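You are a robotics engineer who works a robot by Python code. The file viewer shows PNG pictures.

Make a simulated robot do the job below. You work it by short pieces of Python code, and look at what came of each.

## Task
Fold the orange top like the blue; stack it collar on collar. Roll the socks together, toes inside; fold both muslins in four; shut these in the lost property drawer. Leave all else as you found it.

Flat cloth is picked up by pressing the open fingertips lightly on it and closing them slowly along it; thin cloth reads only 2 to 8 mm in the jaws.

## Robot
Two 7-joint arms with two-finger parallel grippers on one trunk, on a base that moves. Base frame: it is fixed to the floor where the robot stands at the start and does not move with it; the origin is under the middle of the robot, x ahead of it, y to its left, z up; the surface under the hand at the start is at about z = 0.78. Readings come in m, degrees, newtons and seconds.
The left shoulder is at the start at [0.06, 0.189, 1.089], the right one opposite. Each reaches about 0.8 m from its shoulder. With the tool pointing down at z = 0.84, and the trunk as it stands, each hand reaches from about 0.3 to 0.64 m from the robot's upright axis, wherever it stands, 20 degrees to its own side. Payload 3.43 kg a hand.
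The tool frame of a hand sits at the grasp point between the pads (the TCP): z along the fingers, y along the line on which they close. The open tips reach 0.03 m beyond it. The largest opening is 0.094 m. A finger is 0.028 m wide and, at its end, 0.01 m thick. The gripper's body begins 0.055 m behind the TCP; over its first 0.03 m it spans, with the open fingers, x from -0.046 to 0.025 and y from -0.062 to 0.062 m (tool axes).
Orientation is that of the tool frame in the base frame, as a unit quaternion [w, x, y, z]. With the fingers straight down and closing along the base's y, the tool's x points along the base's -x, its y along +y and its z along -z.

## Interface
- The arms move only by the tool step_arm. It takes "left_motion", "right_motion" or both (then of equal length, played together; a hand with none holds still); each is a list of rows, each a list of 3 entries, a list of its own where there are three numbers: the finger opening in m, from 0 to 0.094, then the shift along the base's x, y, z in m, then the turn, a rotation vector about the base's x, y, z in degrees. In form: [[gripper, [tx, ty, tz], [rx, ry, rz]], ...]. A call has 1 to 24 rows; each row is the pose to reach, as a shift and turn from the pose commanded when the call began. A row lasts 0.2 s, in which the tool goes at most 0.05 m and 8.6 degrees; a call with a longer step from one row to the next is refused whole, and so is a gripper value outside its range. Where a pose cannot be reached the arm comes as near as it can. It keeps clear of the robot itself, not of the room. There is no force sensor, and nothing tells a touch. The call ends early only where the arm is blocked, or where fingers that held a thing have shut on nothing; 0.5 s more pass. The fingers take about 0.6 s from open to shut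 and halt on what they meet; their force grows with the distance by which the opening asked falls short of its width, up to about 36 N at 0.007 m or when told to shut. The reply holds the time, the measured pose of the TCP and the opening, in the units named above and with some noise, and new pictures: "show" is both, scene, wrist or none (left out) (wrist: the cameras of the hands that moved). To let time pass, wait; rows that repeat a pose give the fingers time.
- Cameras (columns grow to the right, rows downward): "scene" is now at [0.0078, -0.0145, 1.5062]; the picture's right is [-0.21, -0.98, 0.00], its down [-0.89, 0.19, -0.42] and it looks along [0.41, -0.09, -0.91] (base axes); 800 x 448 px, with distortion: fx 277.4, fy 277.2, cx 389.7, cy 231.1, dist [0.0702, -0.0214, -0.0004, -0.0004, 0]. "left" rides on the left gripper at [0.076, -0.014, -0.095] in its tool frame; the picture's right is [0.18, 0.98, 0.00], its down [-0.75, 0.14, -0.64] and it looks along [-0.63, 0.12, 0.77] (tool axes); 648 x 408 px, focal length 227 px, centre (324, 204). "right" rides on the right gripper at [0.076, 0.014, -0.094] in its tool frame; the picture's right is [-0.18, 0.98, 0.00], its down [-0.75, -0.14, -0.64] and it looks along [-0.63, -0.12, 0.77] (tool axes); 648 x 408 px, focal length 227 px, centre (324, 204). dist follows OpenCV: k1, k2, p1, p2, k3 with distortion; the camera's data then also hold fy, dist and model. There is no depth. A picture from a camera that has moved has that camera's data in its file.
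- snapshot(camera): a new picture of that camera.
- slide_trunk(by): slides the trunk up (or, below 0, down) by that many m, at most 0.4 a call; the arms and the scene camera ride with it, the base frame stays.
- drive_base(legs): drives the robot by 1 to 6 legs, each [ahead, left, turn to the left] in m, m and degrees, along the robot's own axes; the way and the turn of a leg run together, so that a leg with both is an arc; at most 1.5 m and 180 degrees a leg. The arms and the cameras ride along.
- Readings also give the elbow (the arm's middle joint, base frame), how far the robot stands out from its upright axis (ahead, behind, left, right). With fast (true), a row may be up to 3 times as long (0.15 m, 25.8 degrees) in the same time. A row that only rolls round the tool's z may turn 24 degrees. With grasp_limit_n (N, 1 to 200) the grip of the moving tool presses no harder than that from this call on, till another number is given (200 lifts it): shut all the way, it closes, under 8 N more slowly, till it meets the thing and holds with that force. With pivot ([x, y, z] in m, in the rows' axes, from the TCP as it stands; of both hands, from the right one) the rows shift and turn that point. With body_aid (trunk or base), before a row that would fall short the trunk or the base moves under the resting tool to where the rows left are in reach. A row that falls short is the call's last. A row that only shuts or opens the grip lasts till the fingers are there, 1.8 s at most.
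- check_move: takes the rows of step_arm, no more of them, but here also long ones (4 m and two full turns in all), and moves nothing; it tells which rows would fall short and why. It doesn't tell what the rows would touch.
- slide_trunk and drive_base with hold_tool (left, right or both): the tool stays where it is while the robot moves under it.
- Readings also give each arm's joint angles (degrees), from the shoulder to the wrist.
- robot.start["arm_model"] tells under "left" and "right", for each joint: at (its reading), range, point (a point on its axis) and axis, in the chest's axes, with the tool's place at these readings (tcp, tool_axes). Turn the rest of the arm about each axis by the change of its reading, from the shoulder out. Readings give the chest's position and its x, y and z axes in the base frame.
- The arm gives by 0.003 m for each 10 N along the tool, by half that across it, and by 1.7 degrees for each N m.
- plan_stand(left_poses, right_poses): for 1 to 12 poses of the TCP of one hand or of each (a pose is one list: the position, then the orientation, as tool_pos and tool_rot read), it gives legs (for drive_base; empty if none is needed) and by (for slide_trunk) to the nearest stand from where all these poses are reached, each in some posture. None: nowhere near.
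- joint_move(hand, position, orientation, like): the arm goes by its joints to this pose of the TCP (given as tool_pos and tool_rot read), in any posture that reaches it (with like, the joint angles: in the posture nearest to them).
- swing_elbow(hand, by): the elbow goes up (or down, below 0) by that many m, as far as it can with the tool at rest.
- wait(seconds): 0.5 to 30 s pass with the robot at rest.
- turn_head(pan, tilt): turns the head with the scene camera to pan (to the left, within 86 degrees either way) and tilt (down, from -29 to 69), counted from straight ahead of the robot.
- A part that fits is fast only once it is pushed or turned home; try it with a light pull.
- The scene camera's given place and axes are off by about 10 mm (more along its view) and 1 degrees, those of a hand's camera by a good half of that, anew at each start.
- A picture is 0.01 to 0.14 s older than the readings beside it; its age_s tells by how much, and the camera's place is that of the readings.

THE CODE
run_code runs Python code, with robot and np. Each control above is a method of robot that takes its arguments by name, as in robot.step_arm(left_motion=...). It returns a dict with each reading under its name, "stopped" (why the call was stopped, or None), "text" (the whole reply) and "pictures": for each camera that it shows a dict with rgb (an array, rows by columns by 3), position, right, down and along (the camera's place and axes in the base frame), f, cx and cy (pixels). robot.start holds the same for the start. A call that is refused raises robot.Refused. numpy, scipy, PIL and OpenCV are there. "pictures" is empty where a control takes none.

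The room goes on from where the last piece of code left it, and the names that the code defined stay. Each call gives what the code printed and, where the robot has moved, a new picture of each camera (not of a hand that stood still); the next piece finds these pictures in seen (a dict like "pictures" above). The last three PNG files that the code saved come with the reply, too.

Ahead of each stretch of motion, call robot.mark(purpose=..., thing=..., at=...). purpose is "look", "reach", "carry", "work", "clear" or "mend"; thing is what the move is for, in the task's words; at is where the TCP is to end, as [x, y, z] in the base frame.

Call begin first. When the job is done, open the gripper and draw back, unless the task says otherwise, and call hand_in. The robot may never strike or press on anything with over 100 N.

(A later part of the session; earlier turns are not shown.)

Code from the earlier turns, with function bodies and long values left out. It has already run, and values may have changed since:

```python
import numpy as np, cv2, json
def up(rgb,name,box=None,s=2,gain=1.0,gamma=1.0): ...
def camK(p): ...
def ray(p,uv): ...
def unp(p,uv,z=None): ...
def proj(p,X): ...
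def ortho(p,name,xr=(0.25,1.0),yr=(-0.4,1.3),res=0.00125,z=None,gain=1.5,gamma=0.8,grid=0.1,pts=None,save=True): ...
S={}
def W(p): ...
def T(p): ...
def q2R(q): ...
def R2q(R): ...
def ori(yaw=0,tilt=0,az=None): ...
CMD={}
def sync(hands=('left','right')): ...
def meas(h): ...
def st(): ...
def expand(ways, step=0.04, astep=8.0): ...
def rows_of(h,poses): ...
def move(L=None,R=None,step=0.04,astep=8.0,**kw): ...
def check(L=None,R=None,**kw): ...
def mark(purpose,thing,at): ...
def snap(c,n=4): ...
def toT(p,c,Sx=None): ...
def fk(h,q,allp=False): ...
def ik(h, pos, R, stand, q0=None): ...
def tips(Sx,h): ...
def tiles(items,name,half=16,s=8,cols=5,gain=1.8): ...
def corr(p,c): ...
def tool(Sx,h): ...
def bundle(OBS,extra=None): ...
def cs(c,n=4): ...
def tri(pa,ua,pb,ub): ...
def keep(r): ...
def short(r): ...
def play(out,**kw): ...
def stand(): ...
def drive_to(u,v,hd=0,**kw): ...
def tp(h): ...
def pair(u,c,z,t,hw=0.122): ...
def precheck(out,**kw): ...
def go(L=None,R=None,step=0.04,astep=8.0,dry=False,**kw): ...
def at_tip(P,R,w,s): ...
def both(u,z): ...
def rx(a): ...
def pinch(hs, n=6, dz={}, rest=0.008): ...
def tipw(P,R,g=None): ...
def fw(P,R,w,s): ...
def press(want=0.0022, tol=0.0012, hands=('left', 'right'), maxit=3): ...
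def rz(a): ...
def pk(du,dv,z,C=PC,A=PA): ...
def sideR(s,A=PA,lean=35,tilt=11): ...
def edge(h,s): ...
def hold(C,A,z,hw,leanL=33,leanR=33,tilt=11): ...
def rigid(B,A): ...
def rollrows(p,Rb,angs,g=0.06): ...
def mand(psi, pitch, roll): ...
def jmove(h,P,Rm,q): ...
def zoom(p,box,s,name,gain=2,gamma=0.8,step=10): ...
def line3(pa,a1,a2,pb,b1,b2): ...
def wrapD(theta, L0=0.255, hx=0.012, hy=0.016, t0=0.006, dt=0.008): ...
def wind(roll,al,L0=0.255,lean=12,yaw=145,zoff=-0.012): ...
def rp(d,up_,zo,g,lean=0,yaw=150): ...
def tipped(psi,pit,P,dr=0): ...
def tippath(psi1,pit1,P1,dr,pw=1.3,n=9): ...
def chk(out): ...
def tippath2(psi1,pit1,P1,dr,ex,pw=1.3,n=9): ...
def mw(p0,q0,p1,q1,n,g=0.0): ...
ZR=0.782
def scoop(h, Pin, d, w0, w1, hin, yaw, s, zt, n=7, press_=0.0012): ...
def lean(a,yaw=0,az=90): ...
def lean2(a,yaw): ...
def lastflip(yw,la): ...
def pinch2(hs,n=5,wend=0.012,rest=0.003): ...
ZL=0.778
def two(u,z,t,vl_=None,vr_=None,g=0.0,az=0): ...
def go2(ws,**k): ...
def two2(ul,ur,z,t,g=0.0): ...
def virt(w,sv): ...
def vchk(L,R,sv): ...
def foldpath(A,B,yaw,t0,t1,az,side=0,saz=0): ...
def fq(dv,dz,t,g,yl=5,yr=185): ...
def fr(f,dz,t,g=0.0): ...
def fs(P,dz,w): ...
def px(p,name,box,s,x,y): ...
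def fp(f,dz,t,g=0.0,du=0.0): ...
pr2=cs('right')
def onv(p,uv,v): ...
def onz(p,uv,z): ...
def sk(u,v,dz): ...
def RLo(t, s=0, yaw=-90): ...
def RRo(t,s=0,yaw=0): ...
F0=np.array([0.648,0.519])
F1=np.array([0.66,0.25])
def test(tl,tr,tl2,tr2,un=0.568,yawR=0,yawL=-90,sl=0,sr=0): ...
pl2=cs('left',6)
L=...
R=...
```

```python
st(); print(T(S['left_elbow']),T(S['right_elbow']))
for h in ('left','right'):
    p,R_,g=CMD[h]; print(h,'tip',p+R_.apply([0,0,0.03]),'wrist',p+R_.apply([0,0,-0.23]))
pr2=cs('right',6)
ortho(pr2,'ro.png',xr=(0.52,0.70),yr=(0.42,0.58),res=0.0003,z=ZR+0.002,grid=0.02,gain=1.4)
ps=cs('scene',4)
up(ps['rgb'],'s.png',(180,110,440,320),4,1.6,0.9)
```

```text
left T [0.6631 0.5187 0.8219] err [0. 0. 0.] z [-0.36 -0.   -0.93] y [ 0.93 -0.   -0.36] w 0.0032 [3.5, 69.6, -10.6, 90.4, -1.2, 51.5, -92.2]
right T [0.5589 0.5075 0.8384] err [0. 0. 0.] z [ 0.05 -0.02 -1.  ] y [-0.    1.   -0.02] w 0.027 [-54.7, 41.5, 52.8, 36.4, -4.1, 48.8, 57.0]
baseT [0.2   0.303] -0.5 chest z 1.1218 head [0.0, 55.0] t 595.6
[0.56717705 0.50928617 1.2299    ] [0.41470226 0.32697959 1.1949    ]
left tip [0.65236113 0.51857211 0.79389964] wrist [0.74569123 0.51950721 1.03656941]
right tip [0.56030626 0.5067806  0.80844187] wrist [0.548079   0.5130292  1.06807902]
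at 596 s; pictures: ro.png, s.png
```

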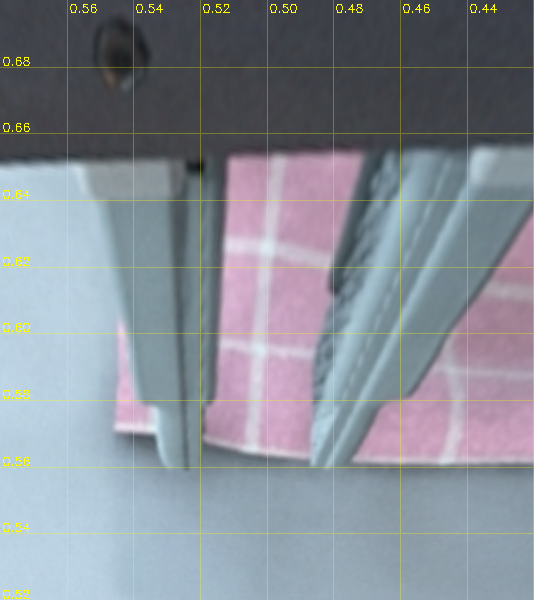

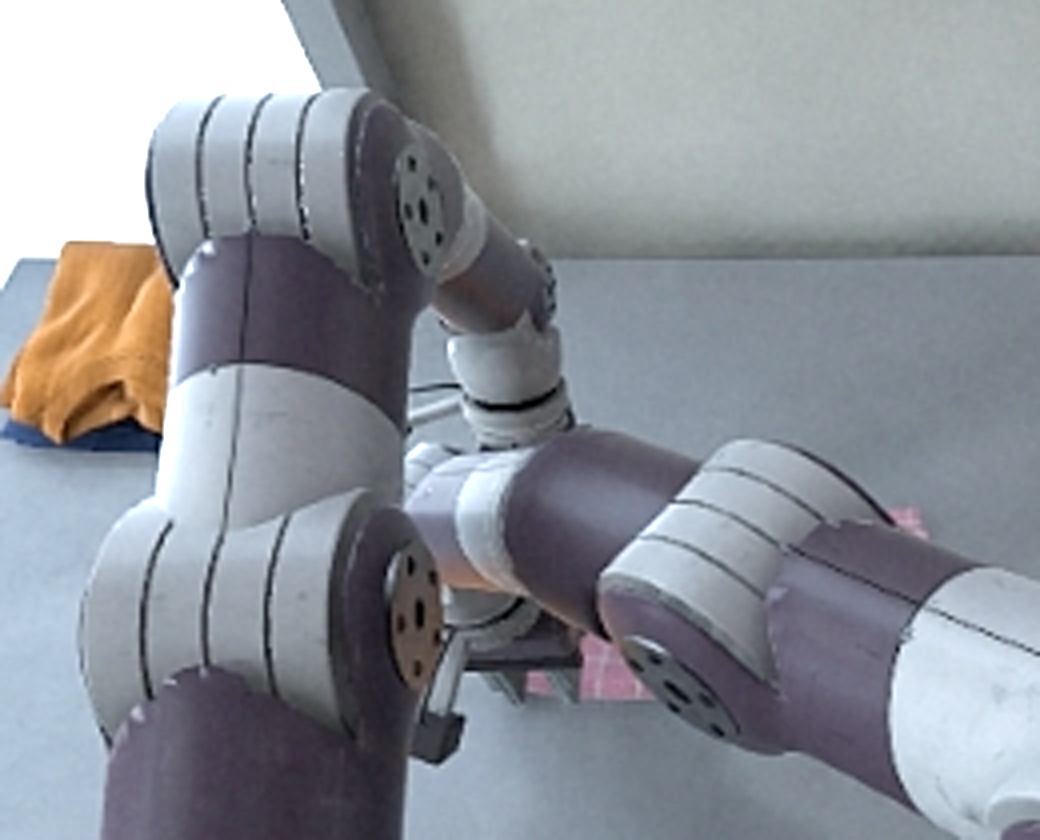

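```python
for tl in (21,19,17):
  for sl in (0,-6,-12):
    for vv in (0.536,0.52):
        L=[tipw((0.652,0.519,ZL+0.016),RLo(tl,sl),0.0)]*2
        R=[tipw((0.574,vv,ZR+0.012),RRo(3,-2),0.028),tipw((0.578,vv,ZR),RRo(3,-2),0.028)]
        for f,dz in [(0.03,0.03),(0.1,0.05),(0.2,0.07),(0.5,0.09)]:
            L.append(tipw((0.652+0.01*f,0.519-0.27*f,ZL+dz+0.005),RLo(tl-10*f,sl*(1-f)),0.0)); R.append(tipw((0.578+0.008*f,vv-0.012-0.27*f,ZR+dz),RRo(3+min(20*f,10),0),0.0))
        ok,tx=chk(expand({'left':L,'right':R},0.02)); print(tl,sl,vv,ok,' | '.join(x[:110] for x in tx.split('\n')))
```

```text
21 0 0.536 True every row is in reach
21 0 0.52 True every row is in reach
21 -6 0.536 True every row is in reach
21 -6 0.52 True every row is in reach
21 -12 0.536 True every row is in reach
21 -12 0.52 True every row is in reach
19 0 0.536 True every row is in reach
19 0 0.52 True every row is in reach
19 -6 0.536 True every row is in reach
19 -6 0.52 True every row is in reach
19 -12 0.536 True every row is in reach
19 -12 0.52 True every row is in reach
17 0 0.536 True every row is in reach
17 0 0.52 True every row is in reach
17 -6 0.536 True every row is in reach
17 -6 0.52 True every row is in reach
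17 -12 0.536 True every row is in reach
17 -12 0.52 True every row is in reach
at 596 s; pictures: scene
```

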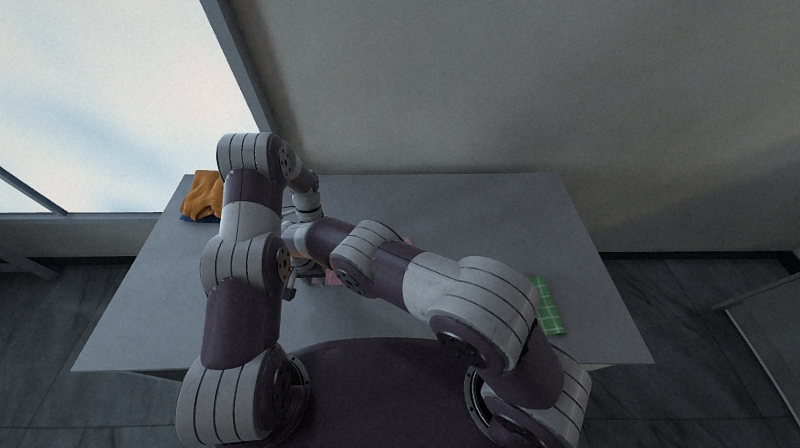

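```python
L=[tipw((0.652,0.519,ZL+0.016),RLo(19,-10),0.0),tipw((0.652,0.519,ZL+0.016),RLo(19,-14),0.0)]
R=[tipw((0.572,0.512,ZR+0.014),RRo(3,0),0.028),tipw((0.578,0.520,ZR-0.0005),RRo(2,0),0.028)]
go(L=L,R=R,step=0.015)
press(0.002,0.0012,hands=('right',))
st(); print(T(S['left_elbow']),T(S['right_elbow']))
pr2=cs('right',6)
up(pr2['rgb'],'r.png',(220,90,440,240),5,1.4,0.9)
```

```text
press {'right': (np.float64(0.8146), np.float64(3.1))}
left T [0.6626 0.5268 0.8216] err [0.8 0.9 0.1] z [-0.32 -0.23 -0.92] y [ 0.95 -0.08 -0.31] w 0.0032 [10.1, 69.7, -10.0, 90.5, 12.6, 51.5, -111.7]
right T [0.578  0.5211 0.8146] err [1.1 1.1 3.1] z [ 0.03 -0.   -1.  ] y [ 0.  1. -0.] w 0.0267 [-53.2, 52.1, 43.7, 34.8, -2.3, 48.2, 54.4]
baseT [0.2   0.303] -0.5 chest z 1.123 head [0.0, 55.0] t 596.7
[0.5641276  0.54515693 1.2289    ] [0.43171449 0.33851233 1.1701    ]
at 597 s; pictures: scene, right, left, r.png
```

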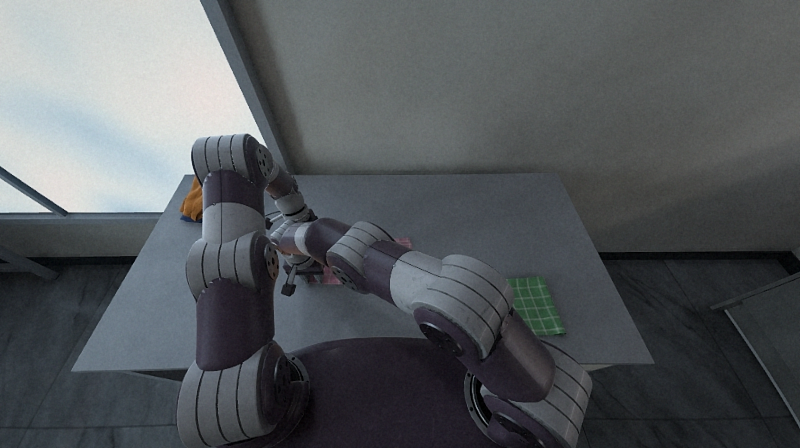

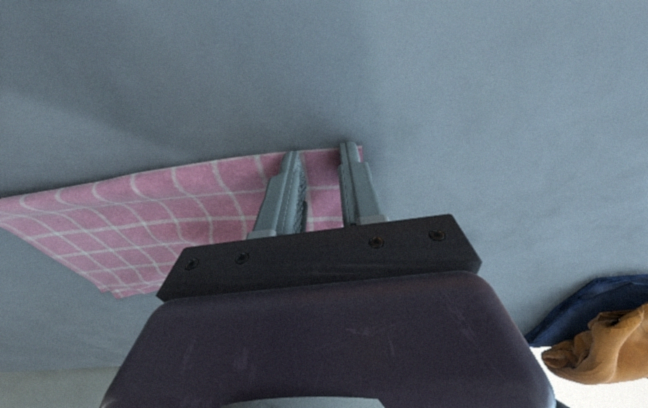

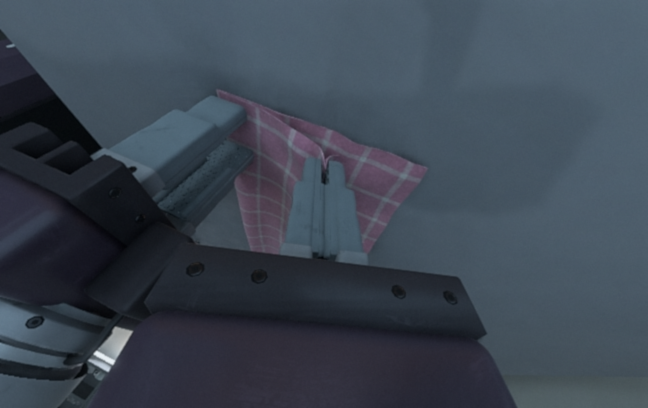

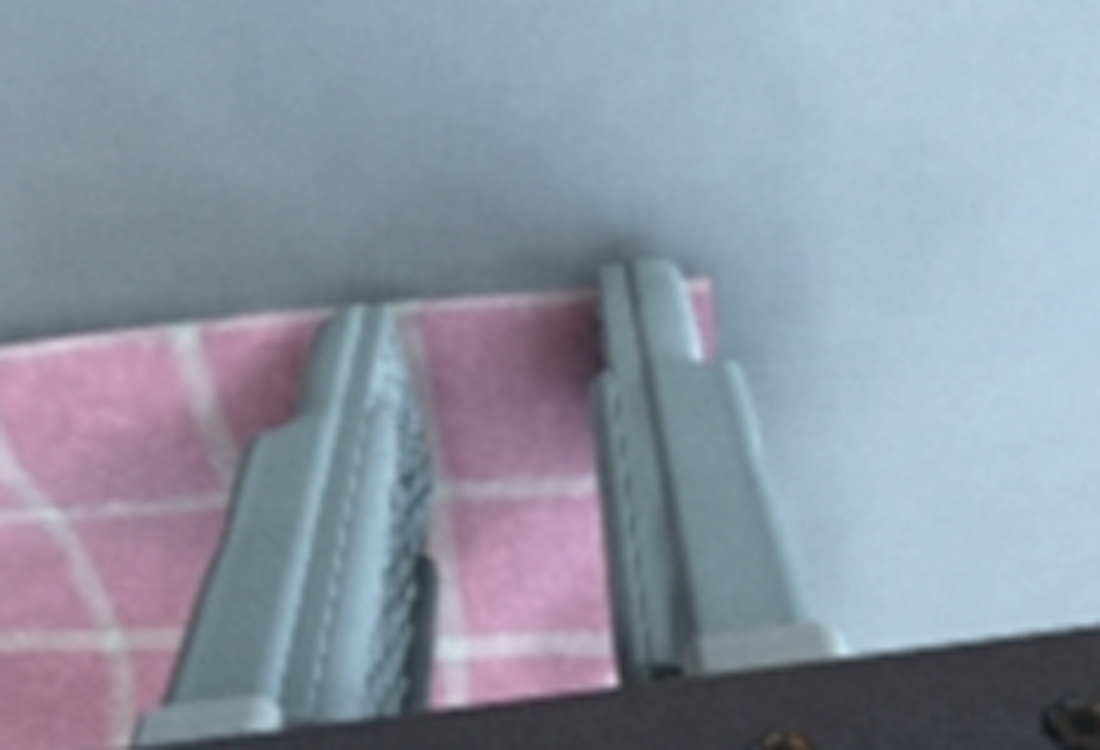

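```python
pinch2({'right':-1},6)
print(S['left_width'],S['right_width'],meas('right'))
mark('work','pink muslin',(0.578,0.258,0.825))
F0=np.array([0.652,0.519]); F1=np.array([0.653,0.272]); N0=np.array([0.578,0.508]); N1=np.array([0.578,0.257])
def fp(f,dz,tl,sl,tr,sr,g=0.0,dv=0.0,dl=0.004):
    return tipw((*(F0+(F1-F0)*f+[0,dv]),ZL+dz+dl),RLo(tl,sl),g),tipw((*(N0+(N1-N0)*f+[0,dv]),ZR+dz),RRo(tr,sr),g)
ws=[fp(0.04,0.02,19,-14,4,0),fp(0.14,0.05,17,-12,7,0),fp(0.3,0.075,15,-8,10,0),fp(0.5,0.085,13,-3,13,2),fp(0.7,0.07,11,0,15,4)]
go2(ws,step=0.02)
st()
pl2=cs('left',6); pr2=cs('right',6)
up(pl2['rgb'],'l.png',(124,40,524,300),3,1.6,0.9)
up(pr2['rgb'],'r.png',(124,40,524,300),3,1.4,0.9)
```

```text
0.0032 0.0005 [0.57832985 0.50909939 0.8144    ]
left T [0.6586 0.3462 0.8813] err [ 0.2  0.1 -0.1] z [-0.19 -0.   -0.98] y [ 0.98 -0.   -0.19] w 0.0032 [-18.5, 57.4, -9.1, 97.7, 5.0, 44.3, -75.2]
right T [0.571  0.3303 0.8815] err [0.7 0.  0.6] z [ 0.26  0.07 -0.96] y [-0.    1.    0.07] w 0.0003 [-38.8, -2.5, 75.7, 76.2, -21.6, 17.3, 58.8]
baseT [0.2   0.304] -0.5 chest z 1.1228 head [0.0, 55.0] t 601.7
at 602 s; pictures: scene, right, left, l.png, r.png
```

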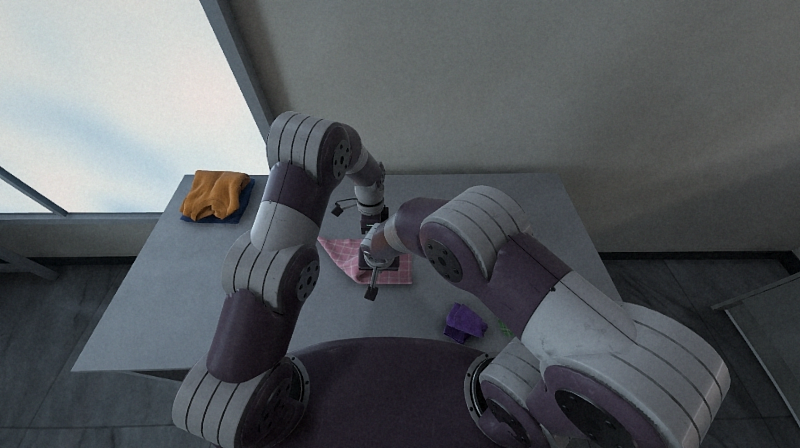

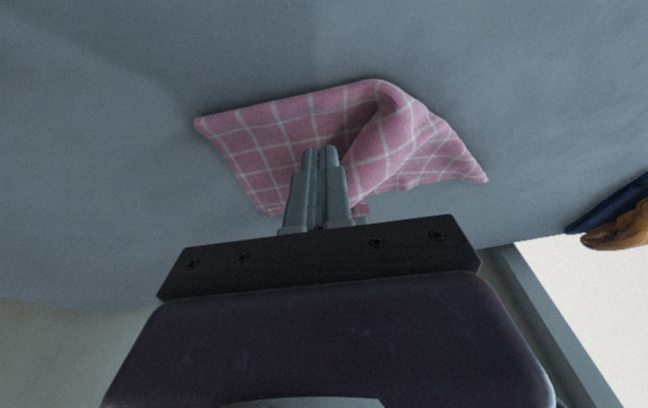

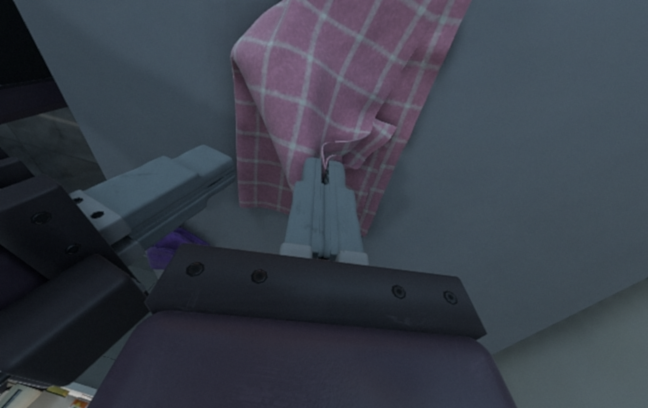

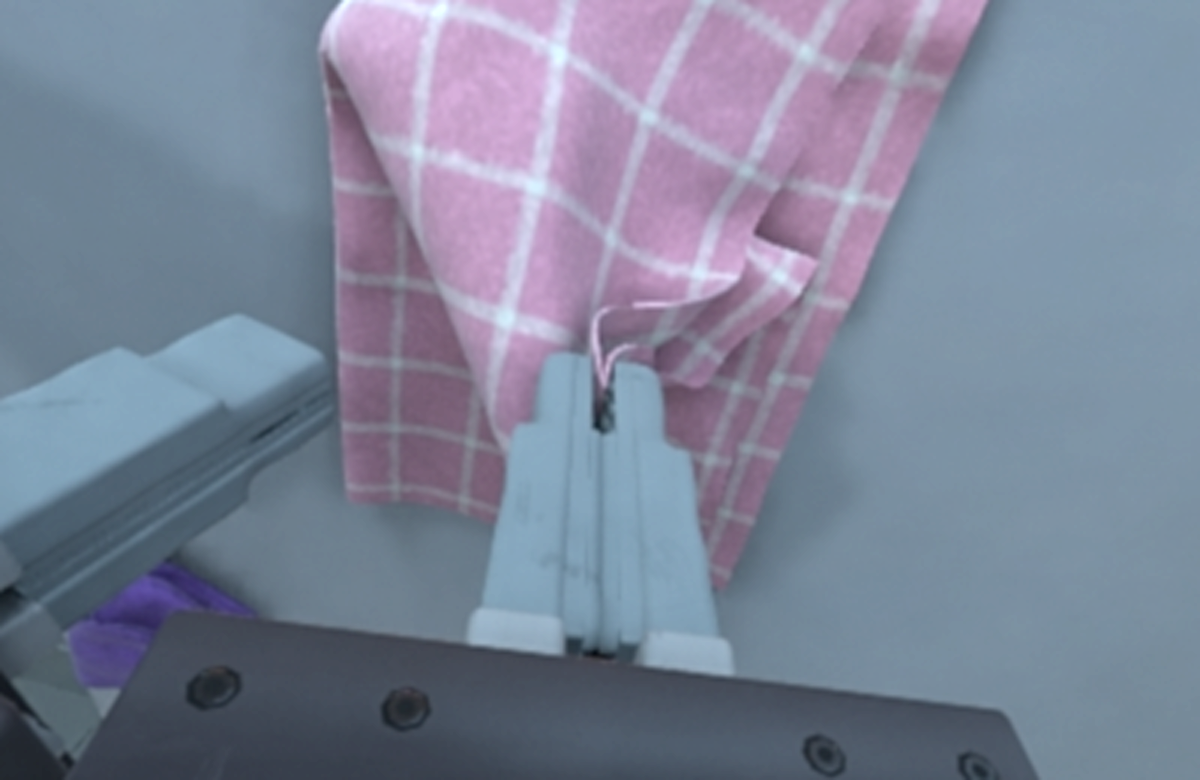

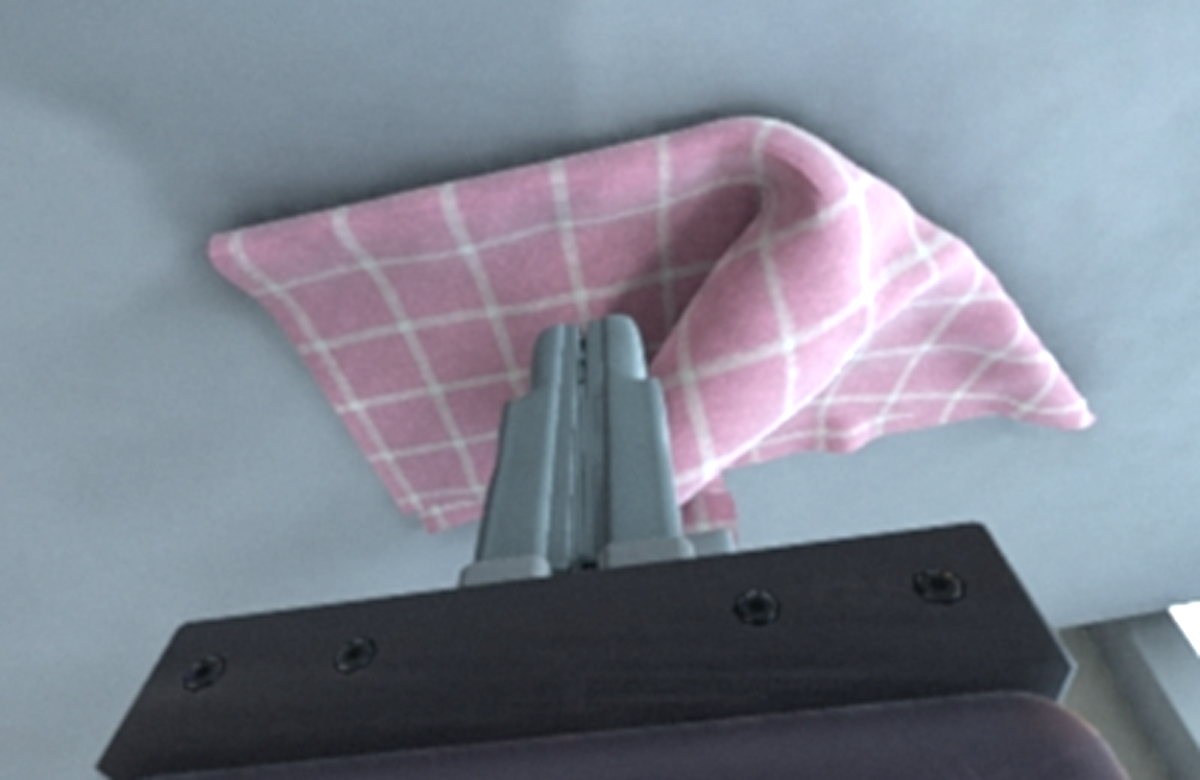

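```python
mark('mend','pink muslin',(0.56,0.22,0.88))
go(R=[tipw((0.56,0.27,ZR+0.07),ori(30,6,0),0.03),tipw((0.58,0.235,ZR+0.07),ori(65,0),0.05)],step=0.03)
st()
pr3=cs('right',6); ps=cs('scene',10)
up(pr3['rgb'],'r.png',(124,40,524,300),3,1.4,0.9)
up(ps['rgb'],'s.png',(300,200,440,300),8,1.6,0.9)
```

```text
left T [0.6586 0.346  0.8814] err [ 0.1 -0.1 -0. ] z [-0.19 -0.   -0.98] y [ 0.98 -0.   -0.19] w 0.0032 [-18.4, 57.3, -9.1, 97.9, 5.1, 44.3, -75.3]
right T [0.5804 0.2354 0.8821] err [0.4 0.4 0.1] z [ 0.  0. -1.] y [-0.91  0.42 -0.  ] w 0.0502 [-21.1, 7.8, 58.8, 85.8, 0.1, 27.3, -44.2]
baseT [0.2   0.304] -0.5 chest z 1.1228 head [0.0, 55.0] t 604.8
at 605 s; pictures: scene, right, r.png, s.png
```

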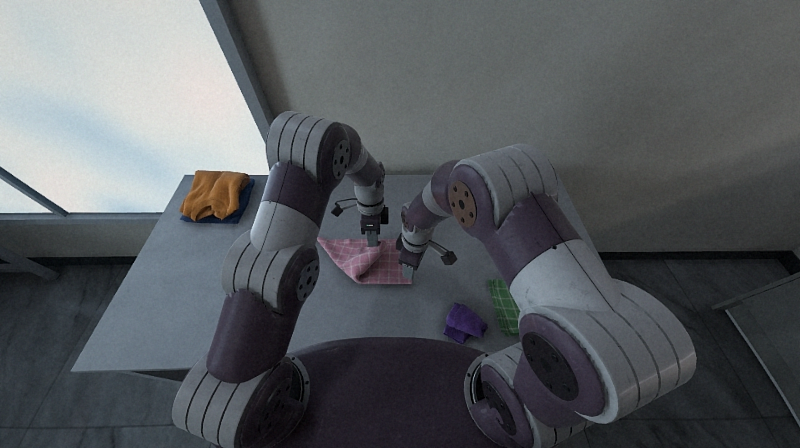

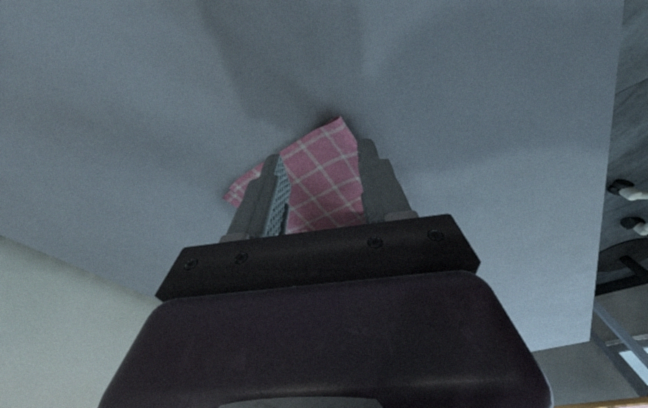

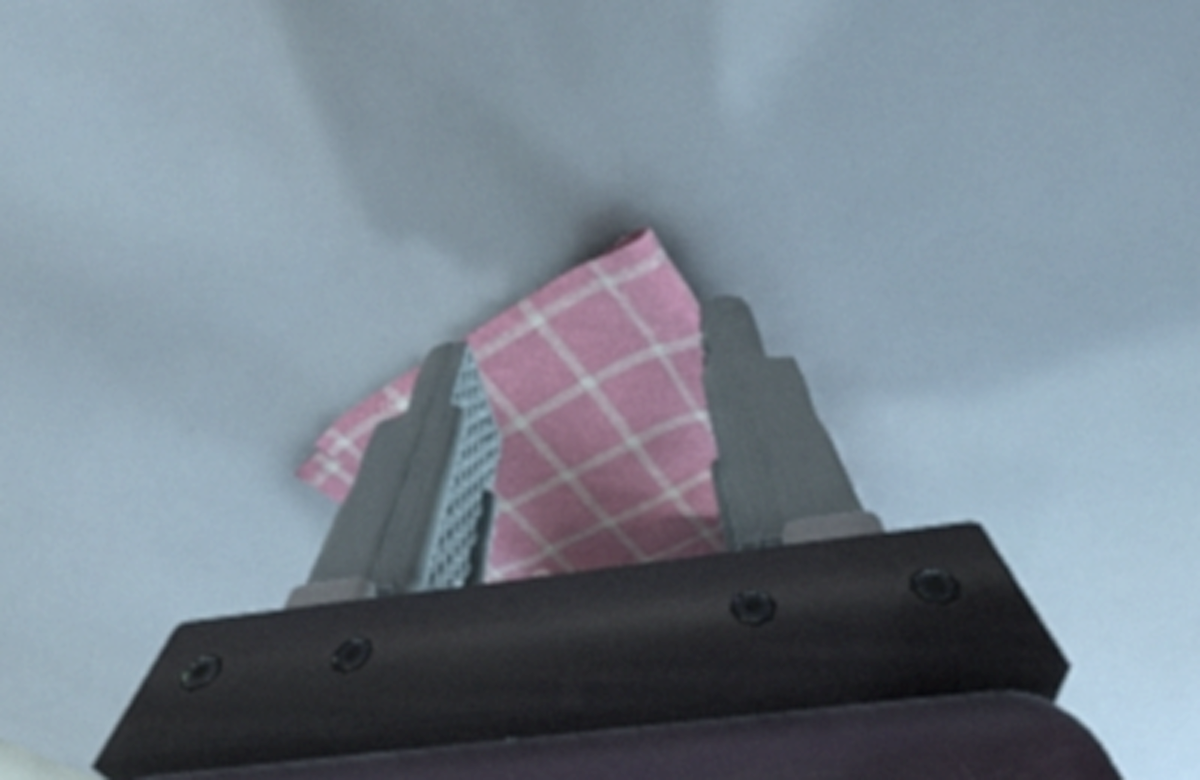

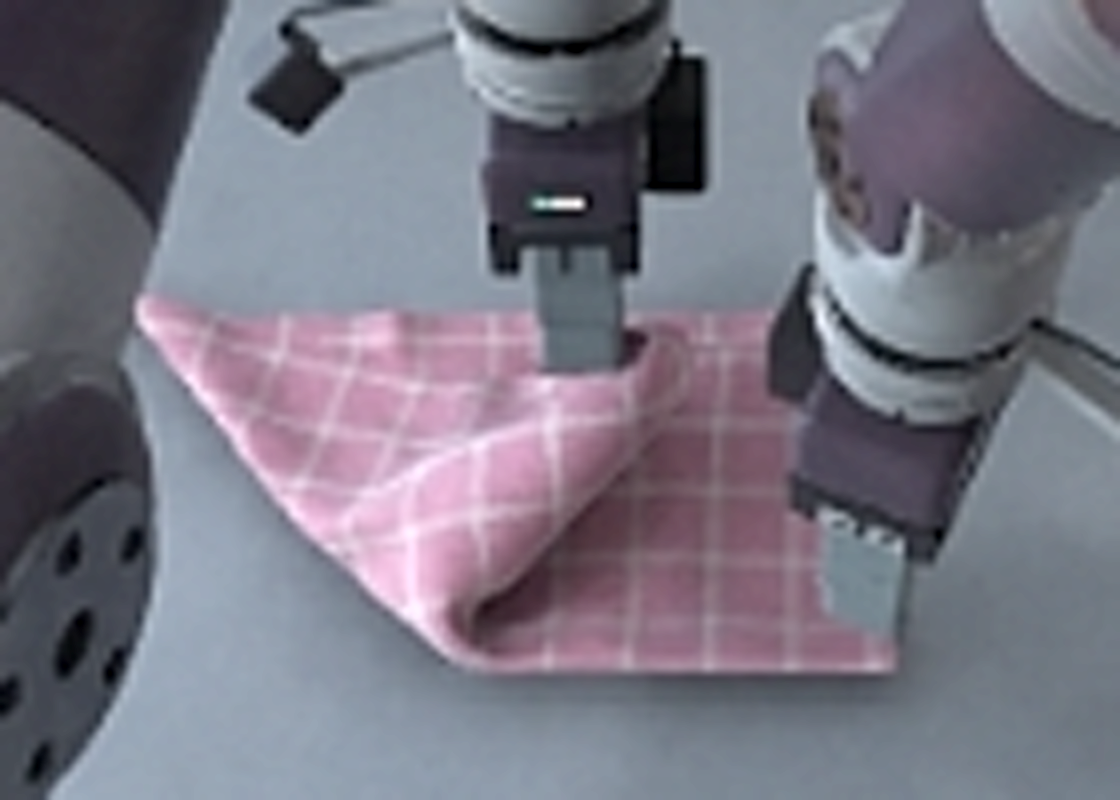

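```python
mark('mend','pink muslin',(0.70,0.245,0.815))
L=[tipw((0.652,0.41,ZL+0.09),RLo(5),0.0),tipw((0.645,0.47,ZL+0.09),RLo(0),0.0)]
R=[tipw((0.64,0.24,ZR+0.06),ori(80,0),0.035),tipw((0.698,0.246,ZR+0.03),ori(90,0),0.03)]
go(L=L,R=R,step=0.025)
st()
pr3=cs('right',6); ps=cs('scene',10)
up(pr3['rgb'],'r.png',(220,80,440,230),5,1.4,0.9)
ortho(pr3,'ro.png',xr=(0.62,0.76),yr=(0.2,0.34),res=0.0002,z=ZR+0.001,grid=0.02,gain=1.4)
up(ps['rgb'],'s.png',(300,200,440,300),8,1.6,0.9)
```

```text
left T [0.6453 0.4704 0.8974] err [ 0.3  0.4 -0.6] z [-0.  0. -1.] y [ 1. -0. -0.] w 0.0032 [-3.2, 43.6, -3.6, 116.2, -0.3, 23.7, -86.2]
right T [0.6984 0.2467 0.8417] err [ 0.4  0.7 -0.3] z [-0.  0. -1.] y [-1.  0.  0.] w 0.0292 [-17.1, 36.7, 45.6, 59.0, 0.3, 38.6, -73.4]
baseT [0.2   0.304] -0.5 chest z 1.1228 head [0.0, 55.0] t 606.8
at 607 s; pictures: scene, right, left, r.png, ro.png, s.png
```

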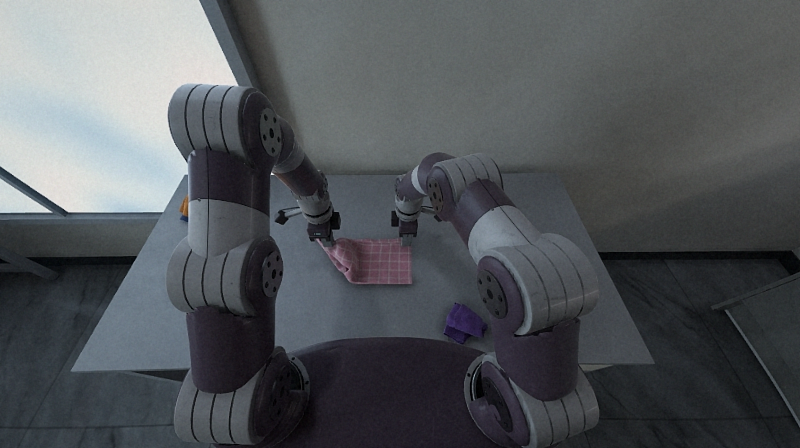

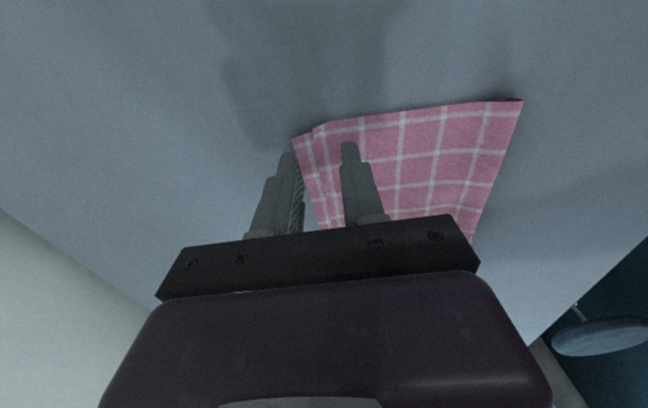

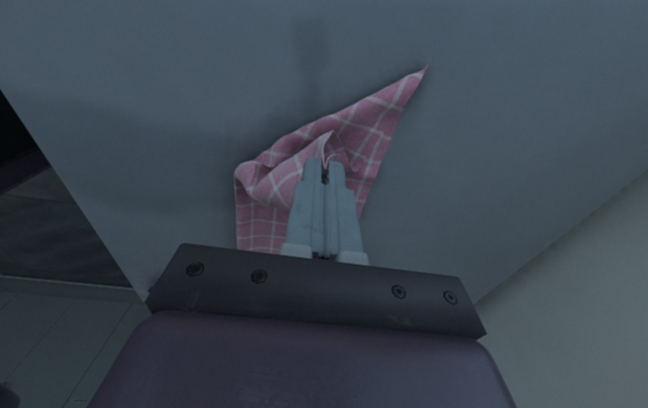

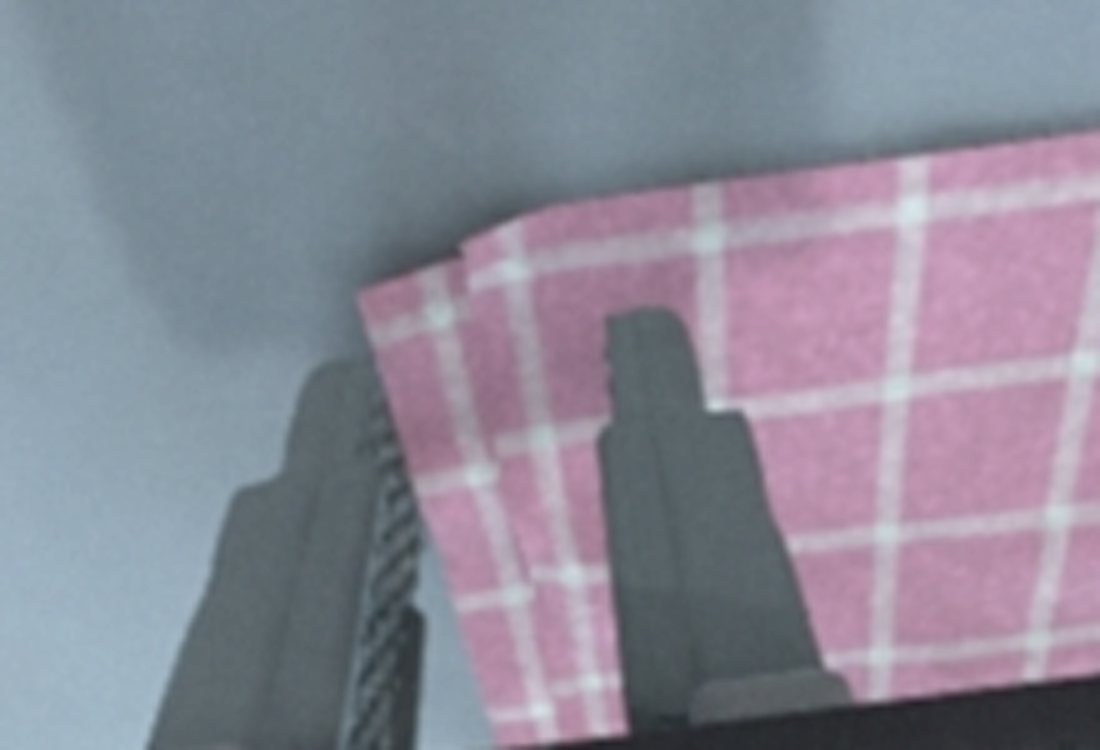

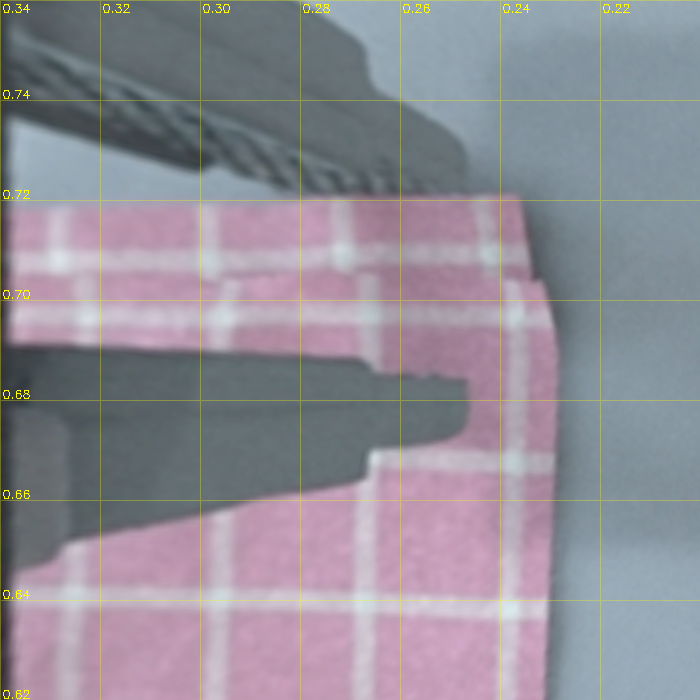

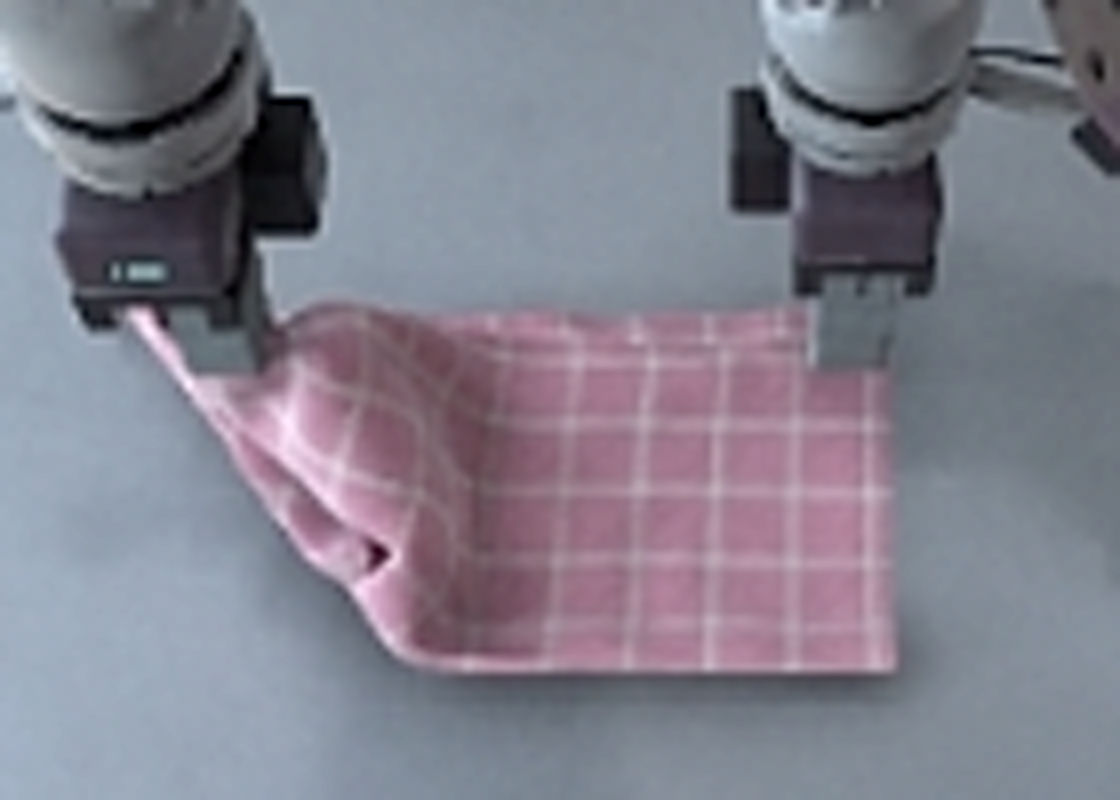

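```python
Rg=ori(90,0)
go(R=[tipw((0.681,0.247,ZR+0.012),Rg,0.03),tipw((0.680,0.247,ZR-0.0005),Rg,0.03)],step=0.02)
press(0.0022,0.0012,hands=('right',))
pinch2({'right':0},6)
print(S['left_width'],S['right_width'],meas('right'))
pr3=cs('right',6)
up(pr3['rgb'],'r.png',(240,90,420,220),6,1.4,0.9)
```

```text
press {'right': (np.float64(0.8143), np.float64(2.8))}
0.0032 0.0014 [0.68124911 0.24825532 0.8143    ]
at 611 s; pictures: scene, right, r.png
```

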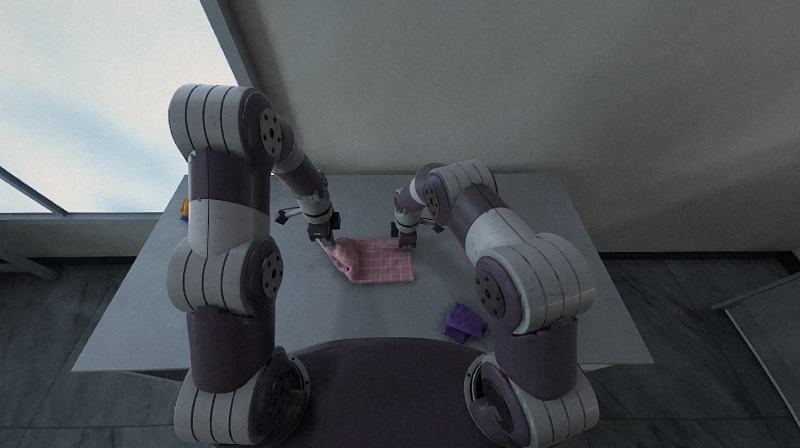

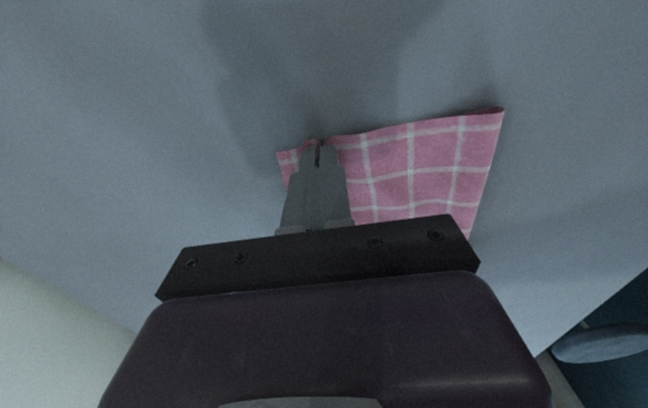

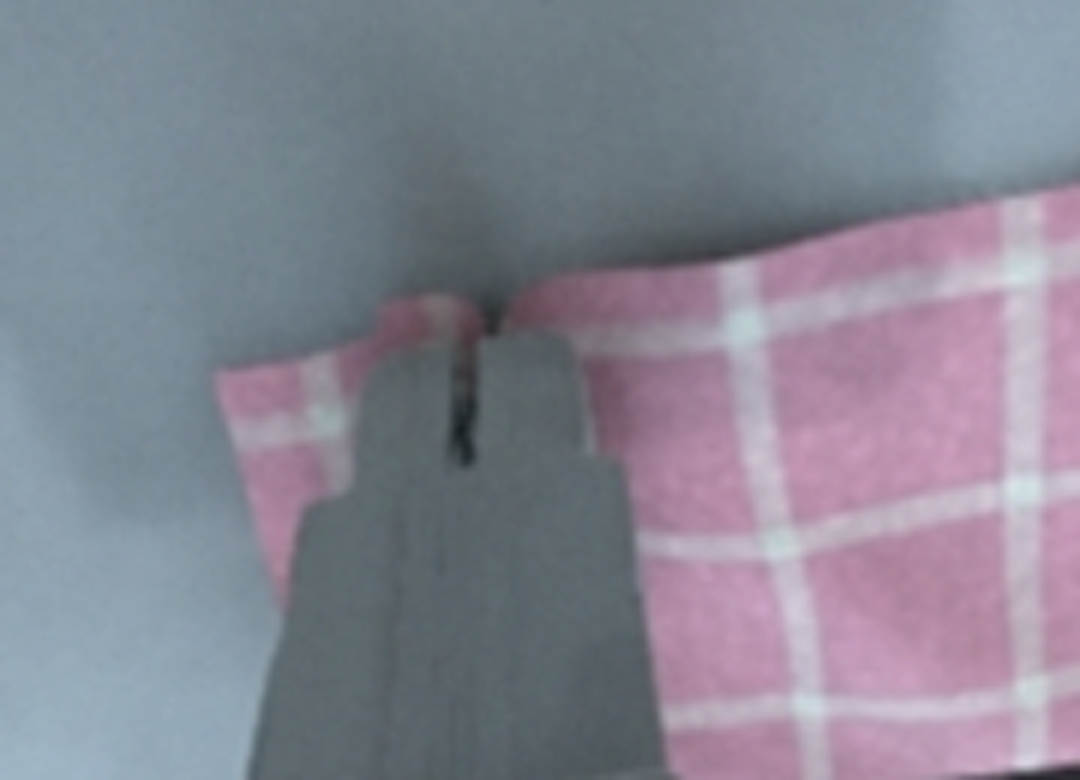

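```python
L=[tipw((0.645,0.475,ZL+0.095),RLo(0),0.0),tipw((0.64,0.495,ZL+0.11),RLo(0),0.0)]
R=[tipw((0.679,0.247,ZR+0.02),Rg,0.0),tipw((0.66,0.247,ZR+0.08),ori(90,3,0),0.0)]
go(L=L,R=R,step=0.015)
st()
pr3=cs('right',6); ps=cs('scene',8)
up(pr3['rgb'],'r.png',(180,40,480,240),4,1.4,0.9)
up(ps['rgb'],'s.png',(300,200,440,300),8,1.6,0.9)
```

```text
left T [0.6398 0.4953 0.9184] err [-0.2  0.3  0.4] z [-0.  0. -1.] y [ 1. -0. -0.] w 0.0032 [0.6, 40.1, -4.0, 118.1, -0.2, 25.8, -90.1]
right T [0.658  0.2481 0.8924] err [-0.5  1.1  0.4] z [ 0.06  0.   -1.  ] y [-1.    0.   -0.06] w 0.0014 [-19.3, 19.6, 50.6, 73.0, -1.5, 33.6, -69.8]
baseT [0.2   0.304] -0.5 chest z 1.1228 head [0.0, 55.0] t 612.6
at 613 s; pictures: scene, right, left, r.png, s.png
```

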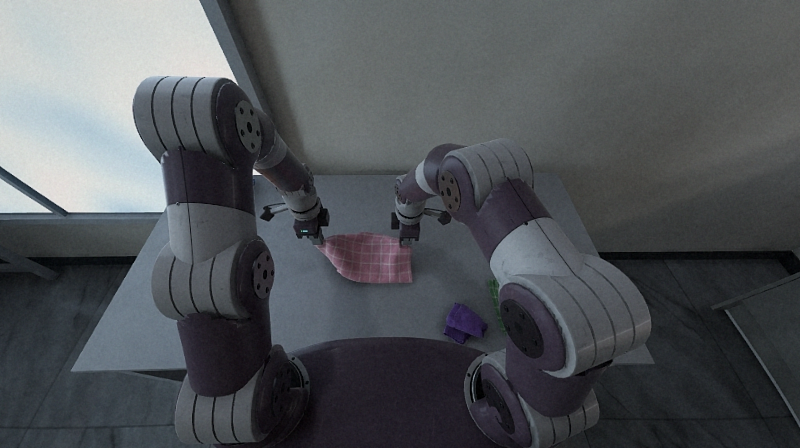

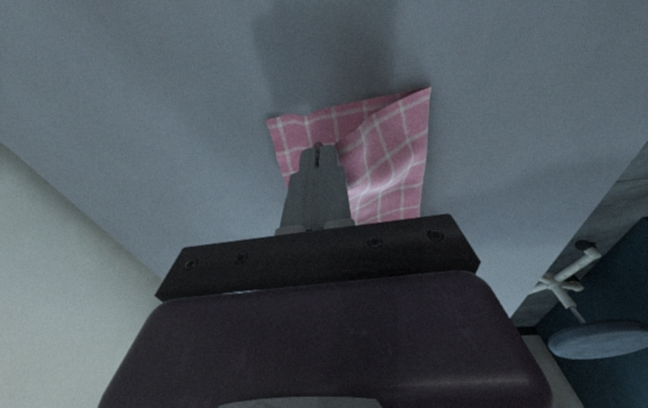

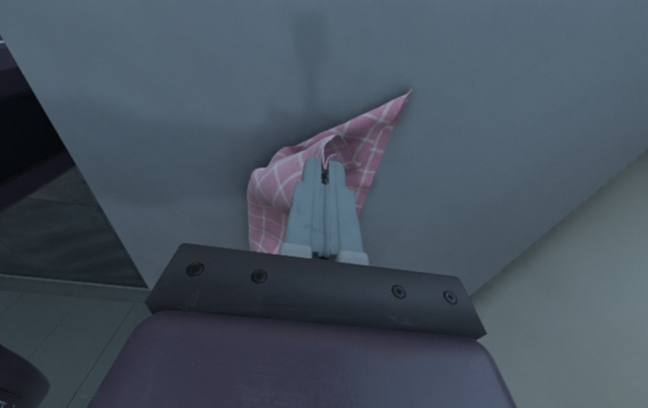

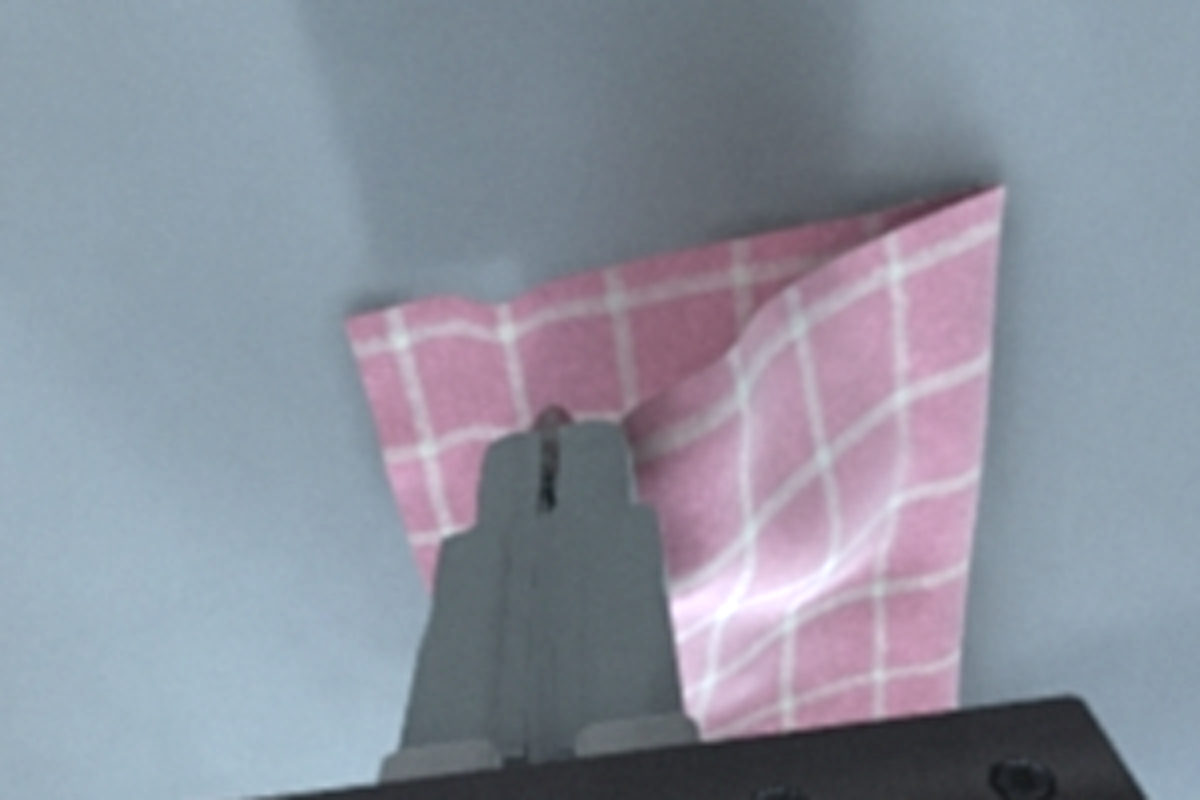

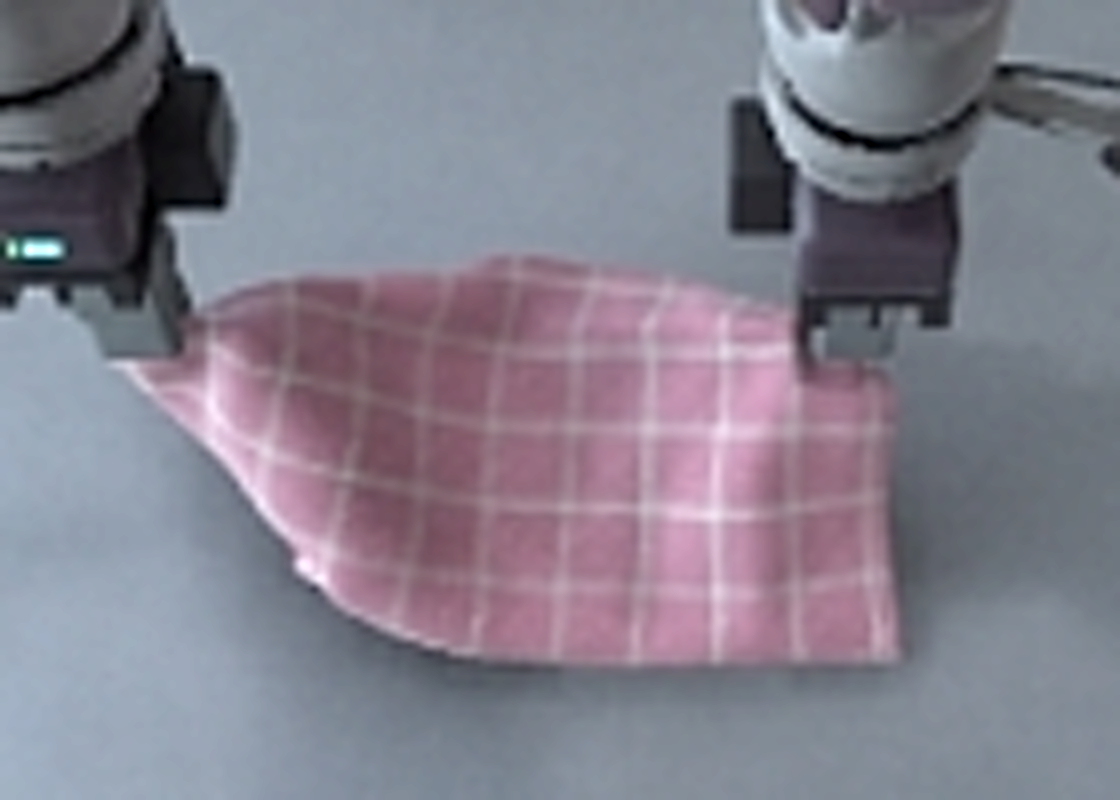

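```python
mark('mend','pink muslin',(0.72,0.51,1.10))
vl=0.512; vr=0.245
ws=[two(0.655,0.95,6,vl_=0.506),two(0.69,1.03,16),two(0.73,1.085,27)]
go2(ws,step=0.035)
r=drive_to(0.12,0.378,hold_tool='both')
print(r['stopped']); st()
ps=cs('scene',8); pl2=cs('left',4)
up(ps['rgb'],'s.png',(300,130,480,280),6,1.6,0.9)
up(pl2['rgb'],'l.png',(220,60,420,210),5,1.6,0.9)
```

```text
None
left T [0.7177 0.5102 1.112 ] err [0. 0. 0.] z [ 0.46  0.   -0.89] y [ 0.89 -0.    0.46] w 0.0032 [-7.5, 35.3, -13.3, 94.9, -5.9, 36.1, -78.8]
right T [0.7185 0.2447 1.115 ] err [0. 0. 0.] z [ 0.45  0.   -0.89] y [-0.89  0.   -0.45] w 0.0014 [-7.1, 13.5, 33.1, 63.9, -4.7, 42.7, -80.1]
baseT [0.122 0.38 ] 0.0 chest z 1.123 head [0.0, 55.0] t 618.9
at 619 s; pictures: scene, right, left, s.png, l.png
```

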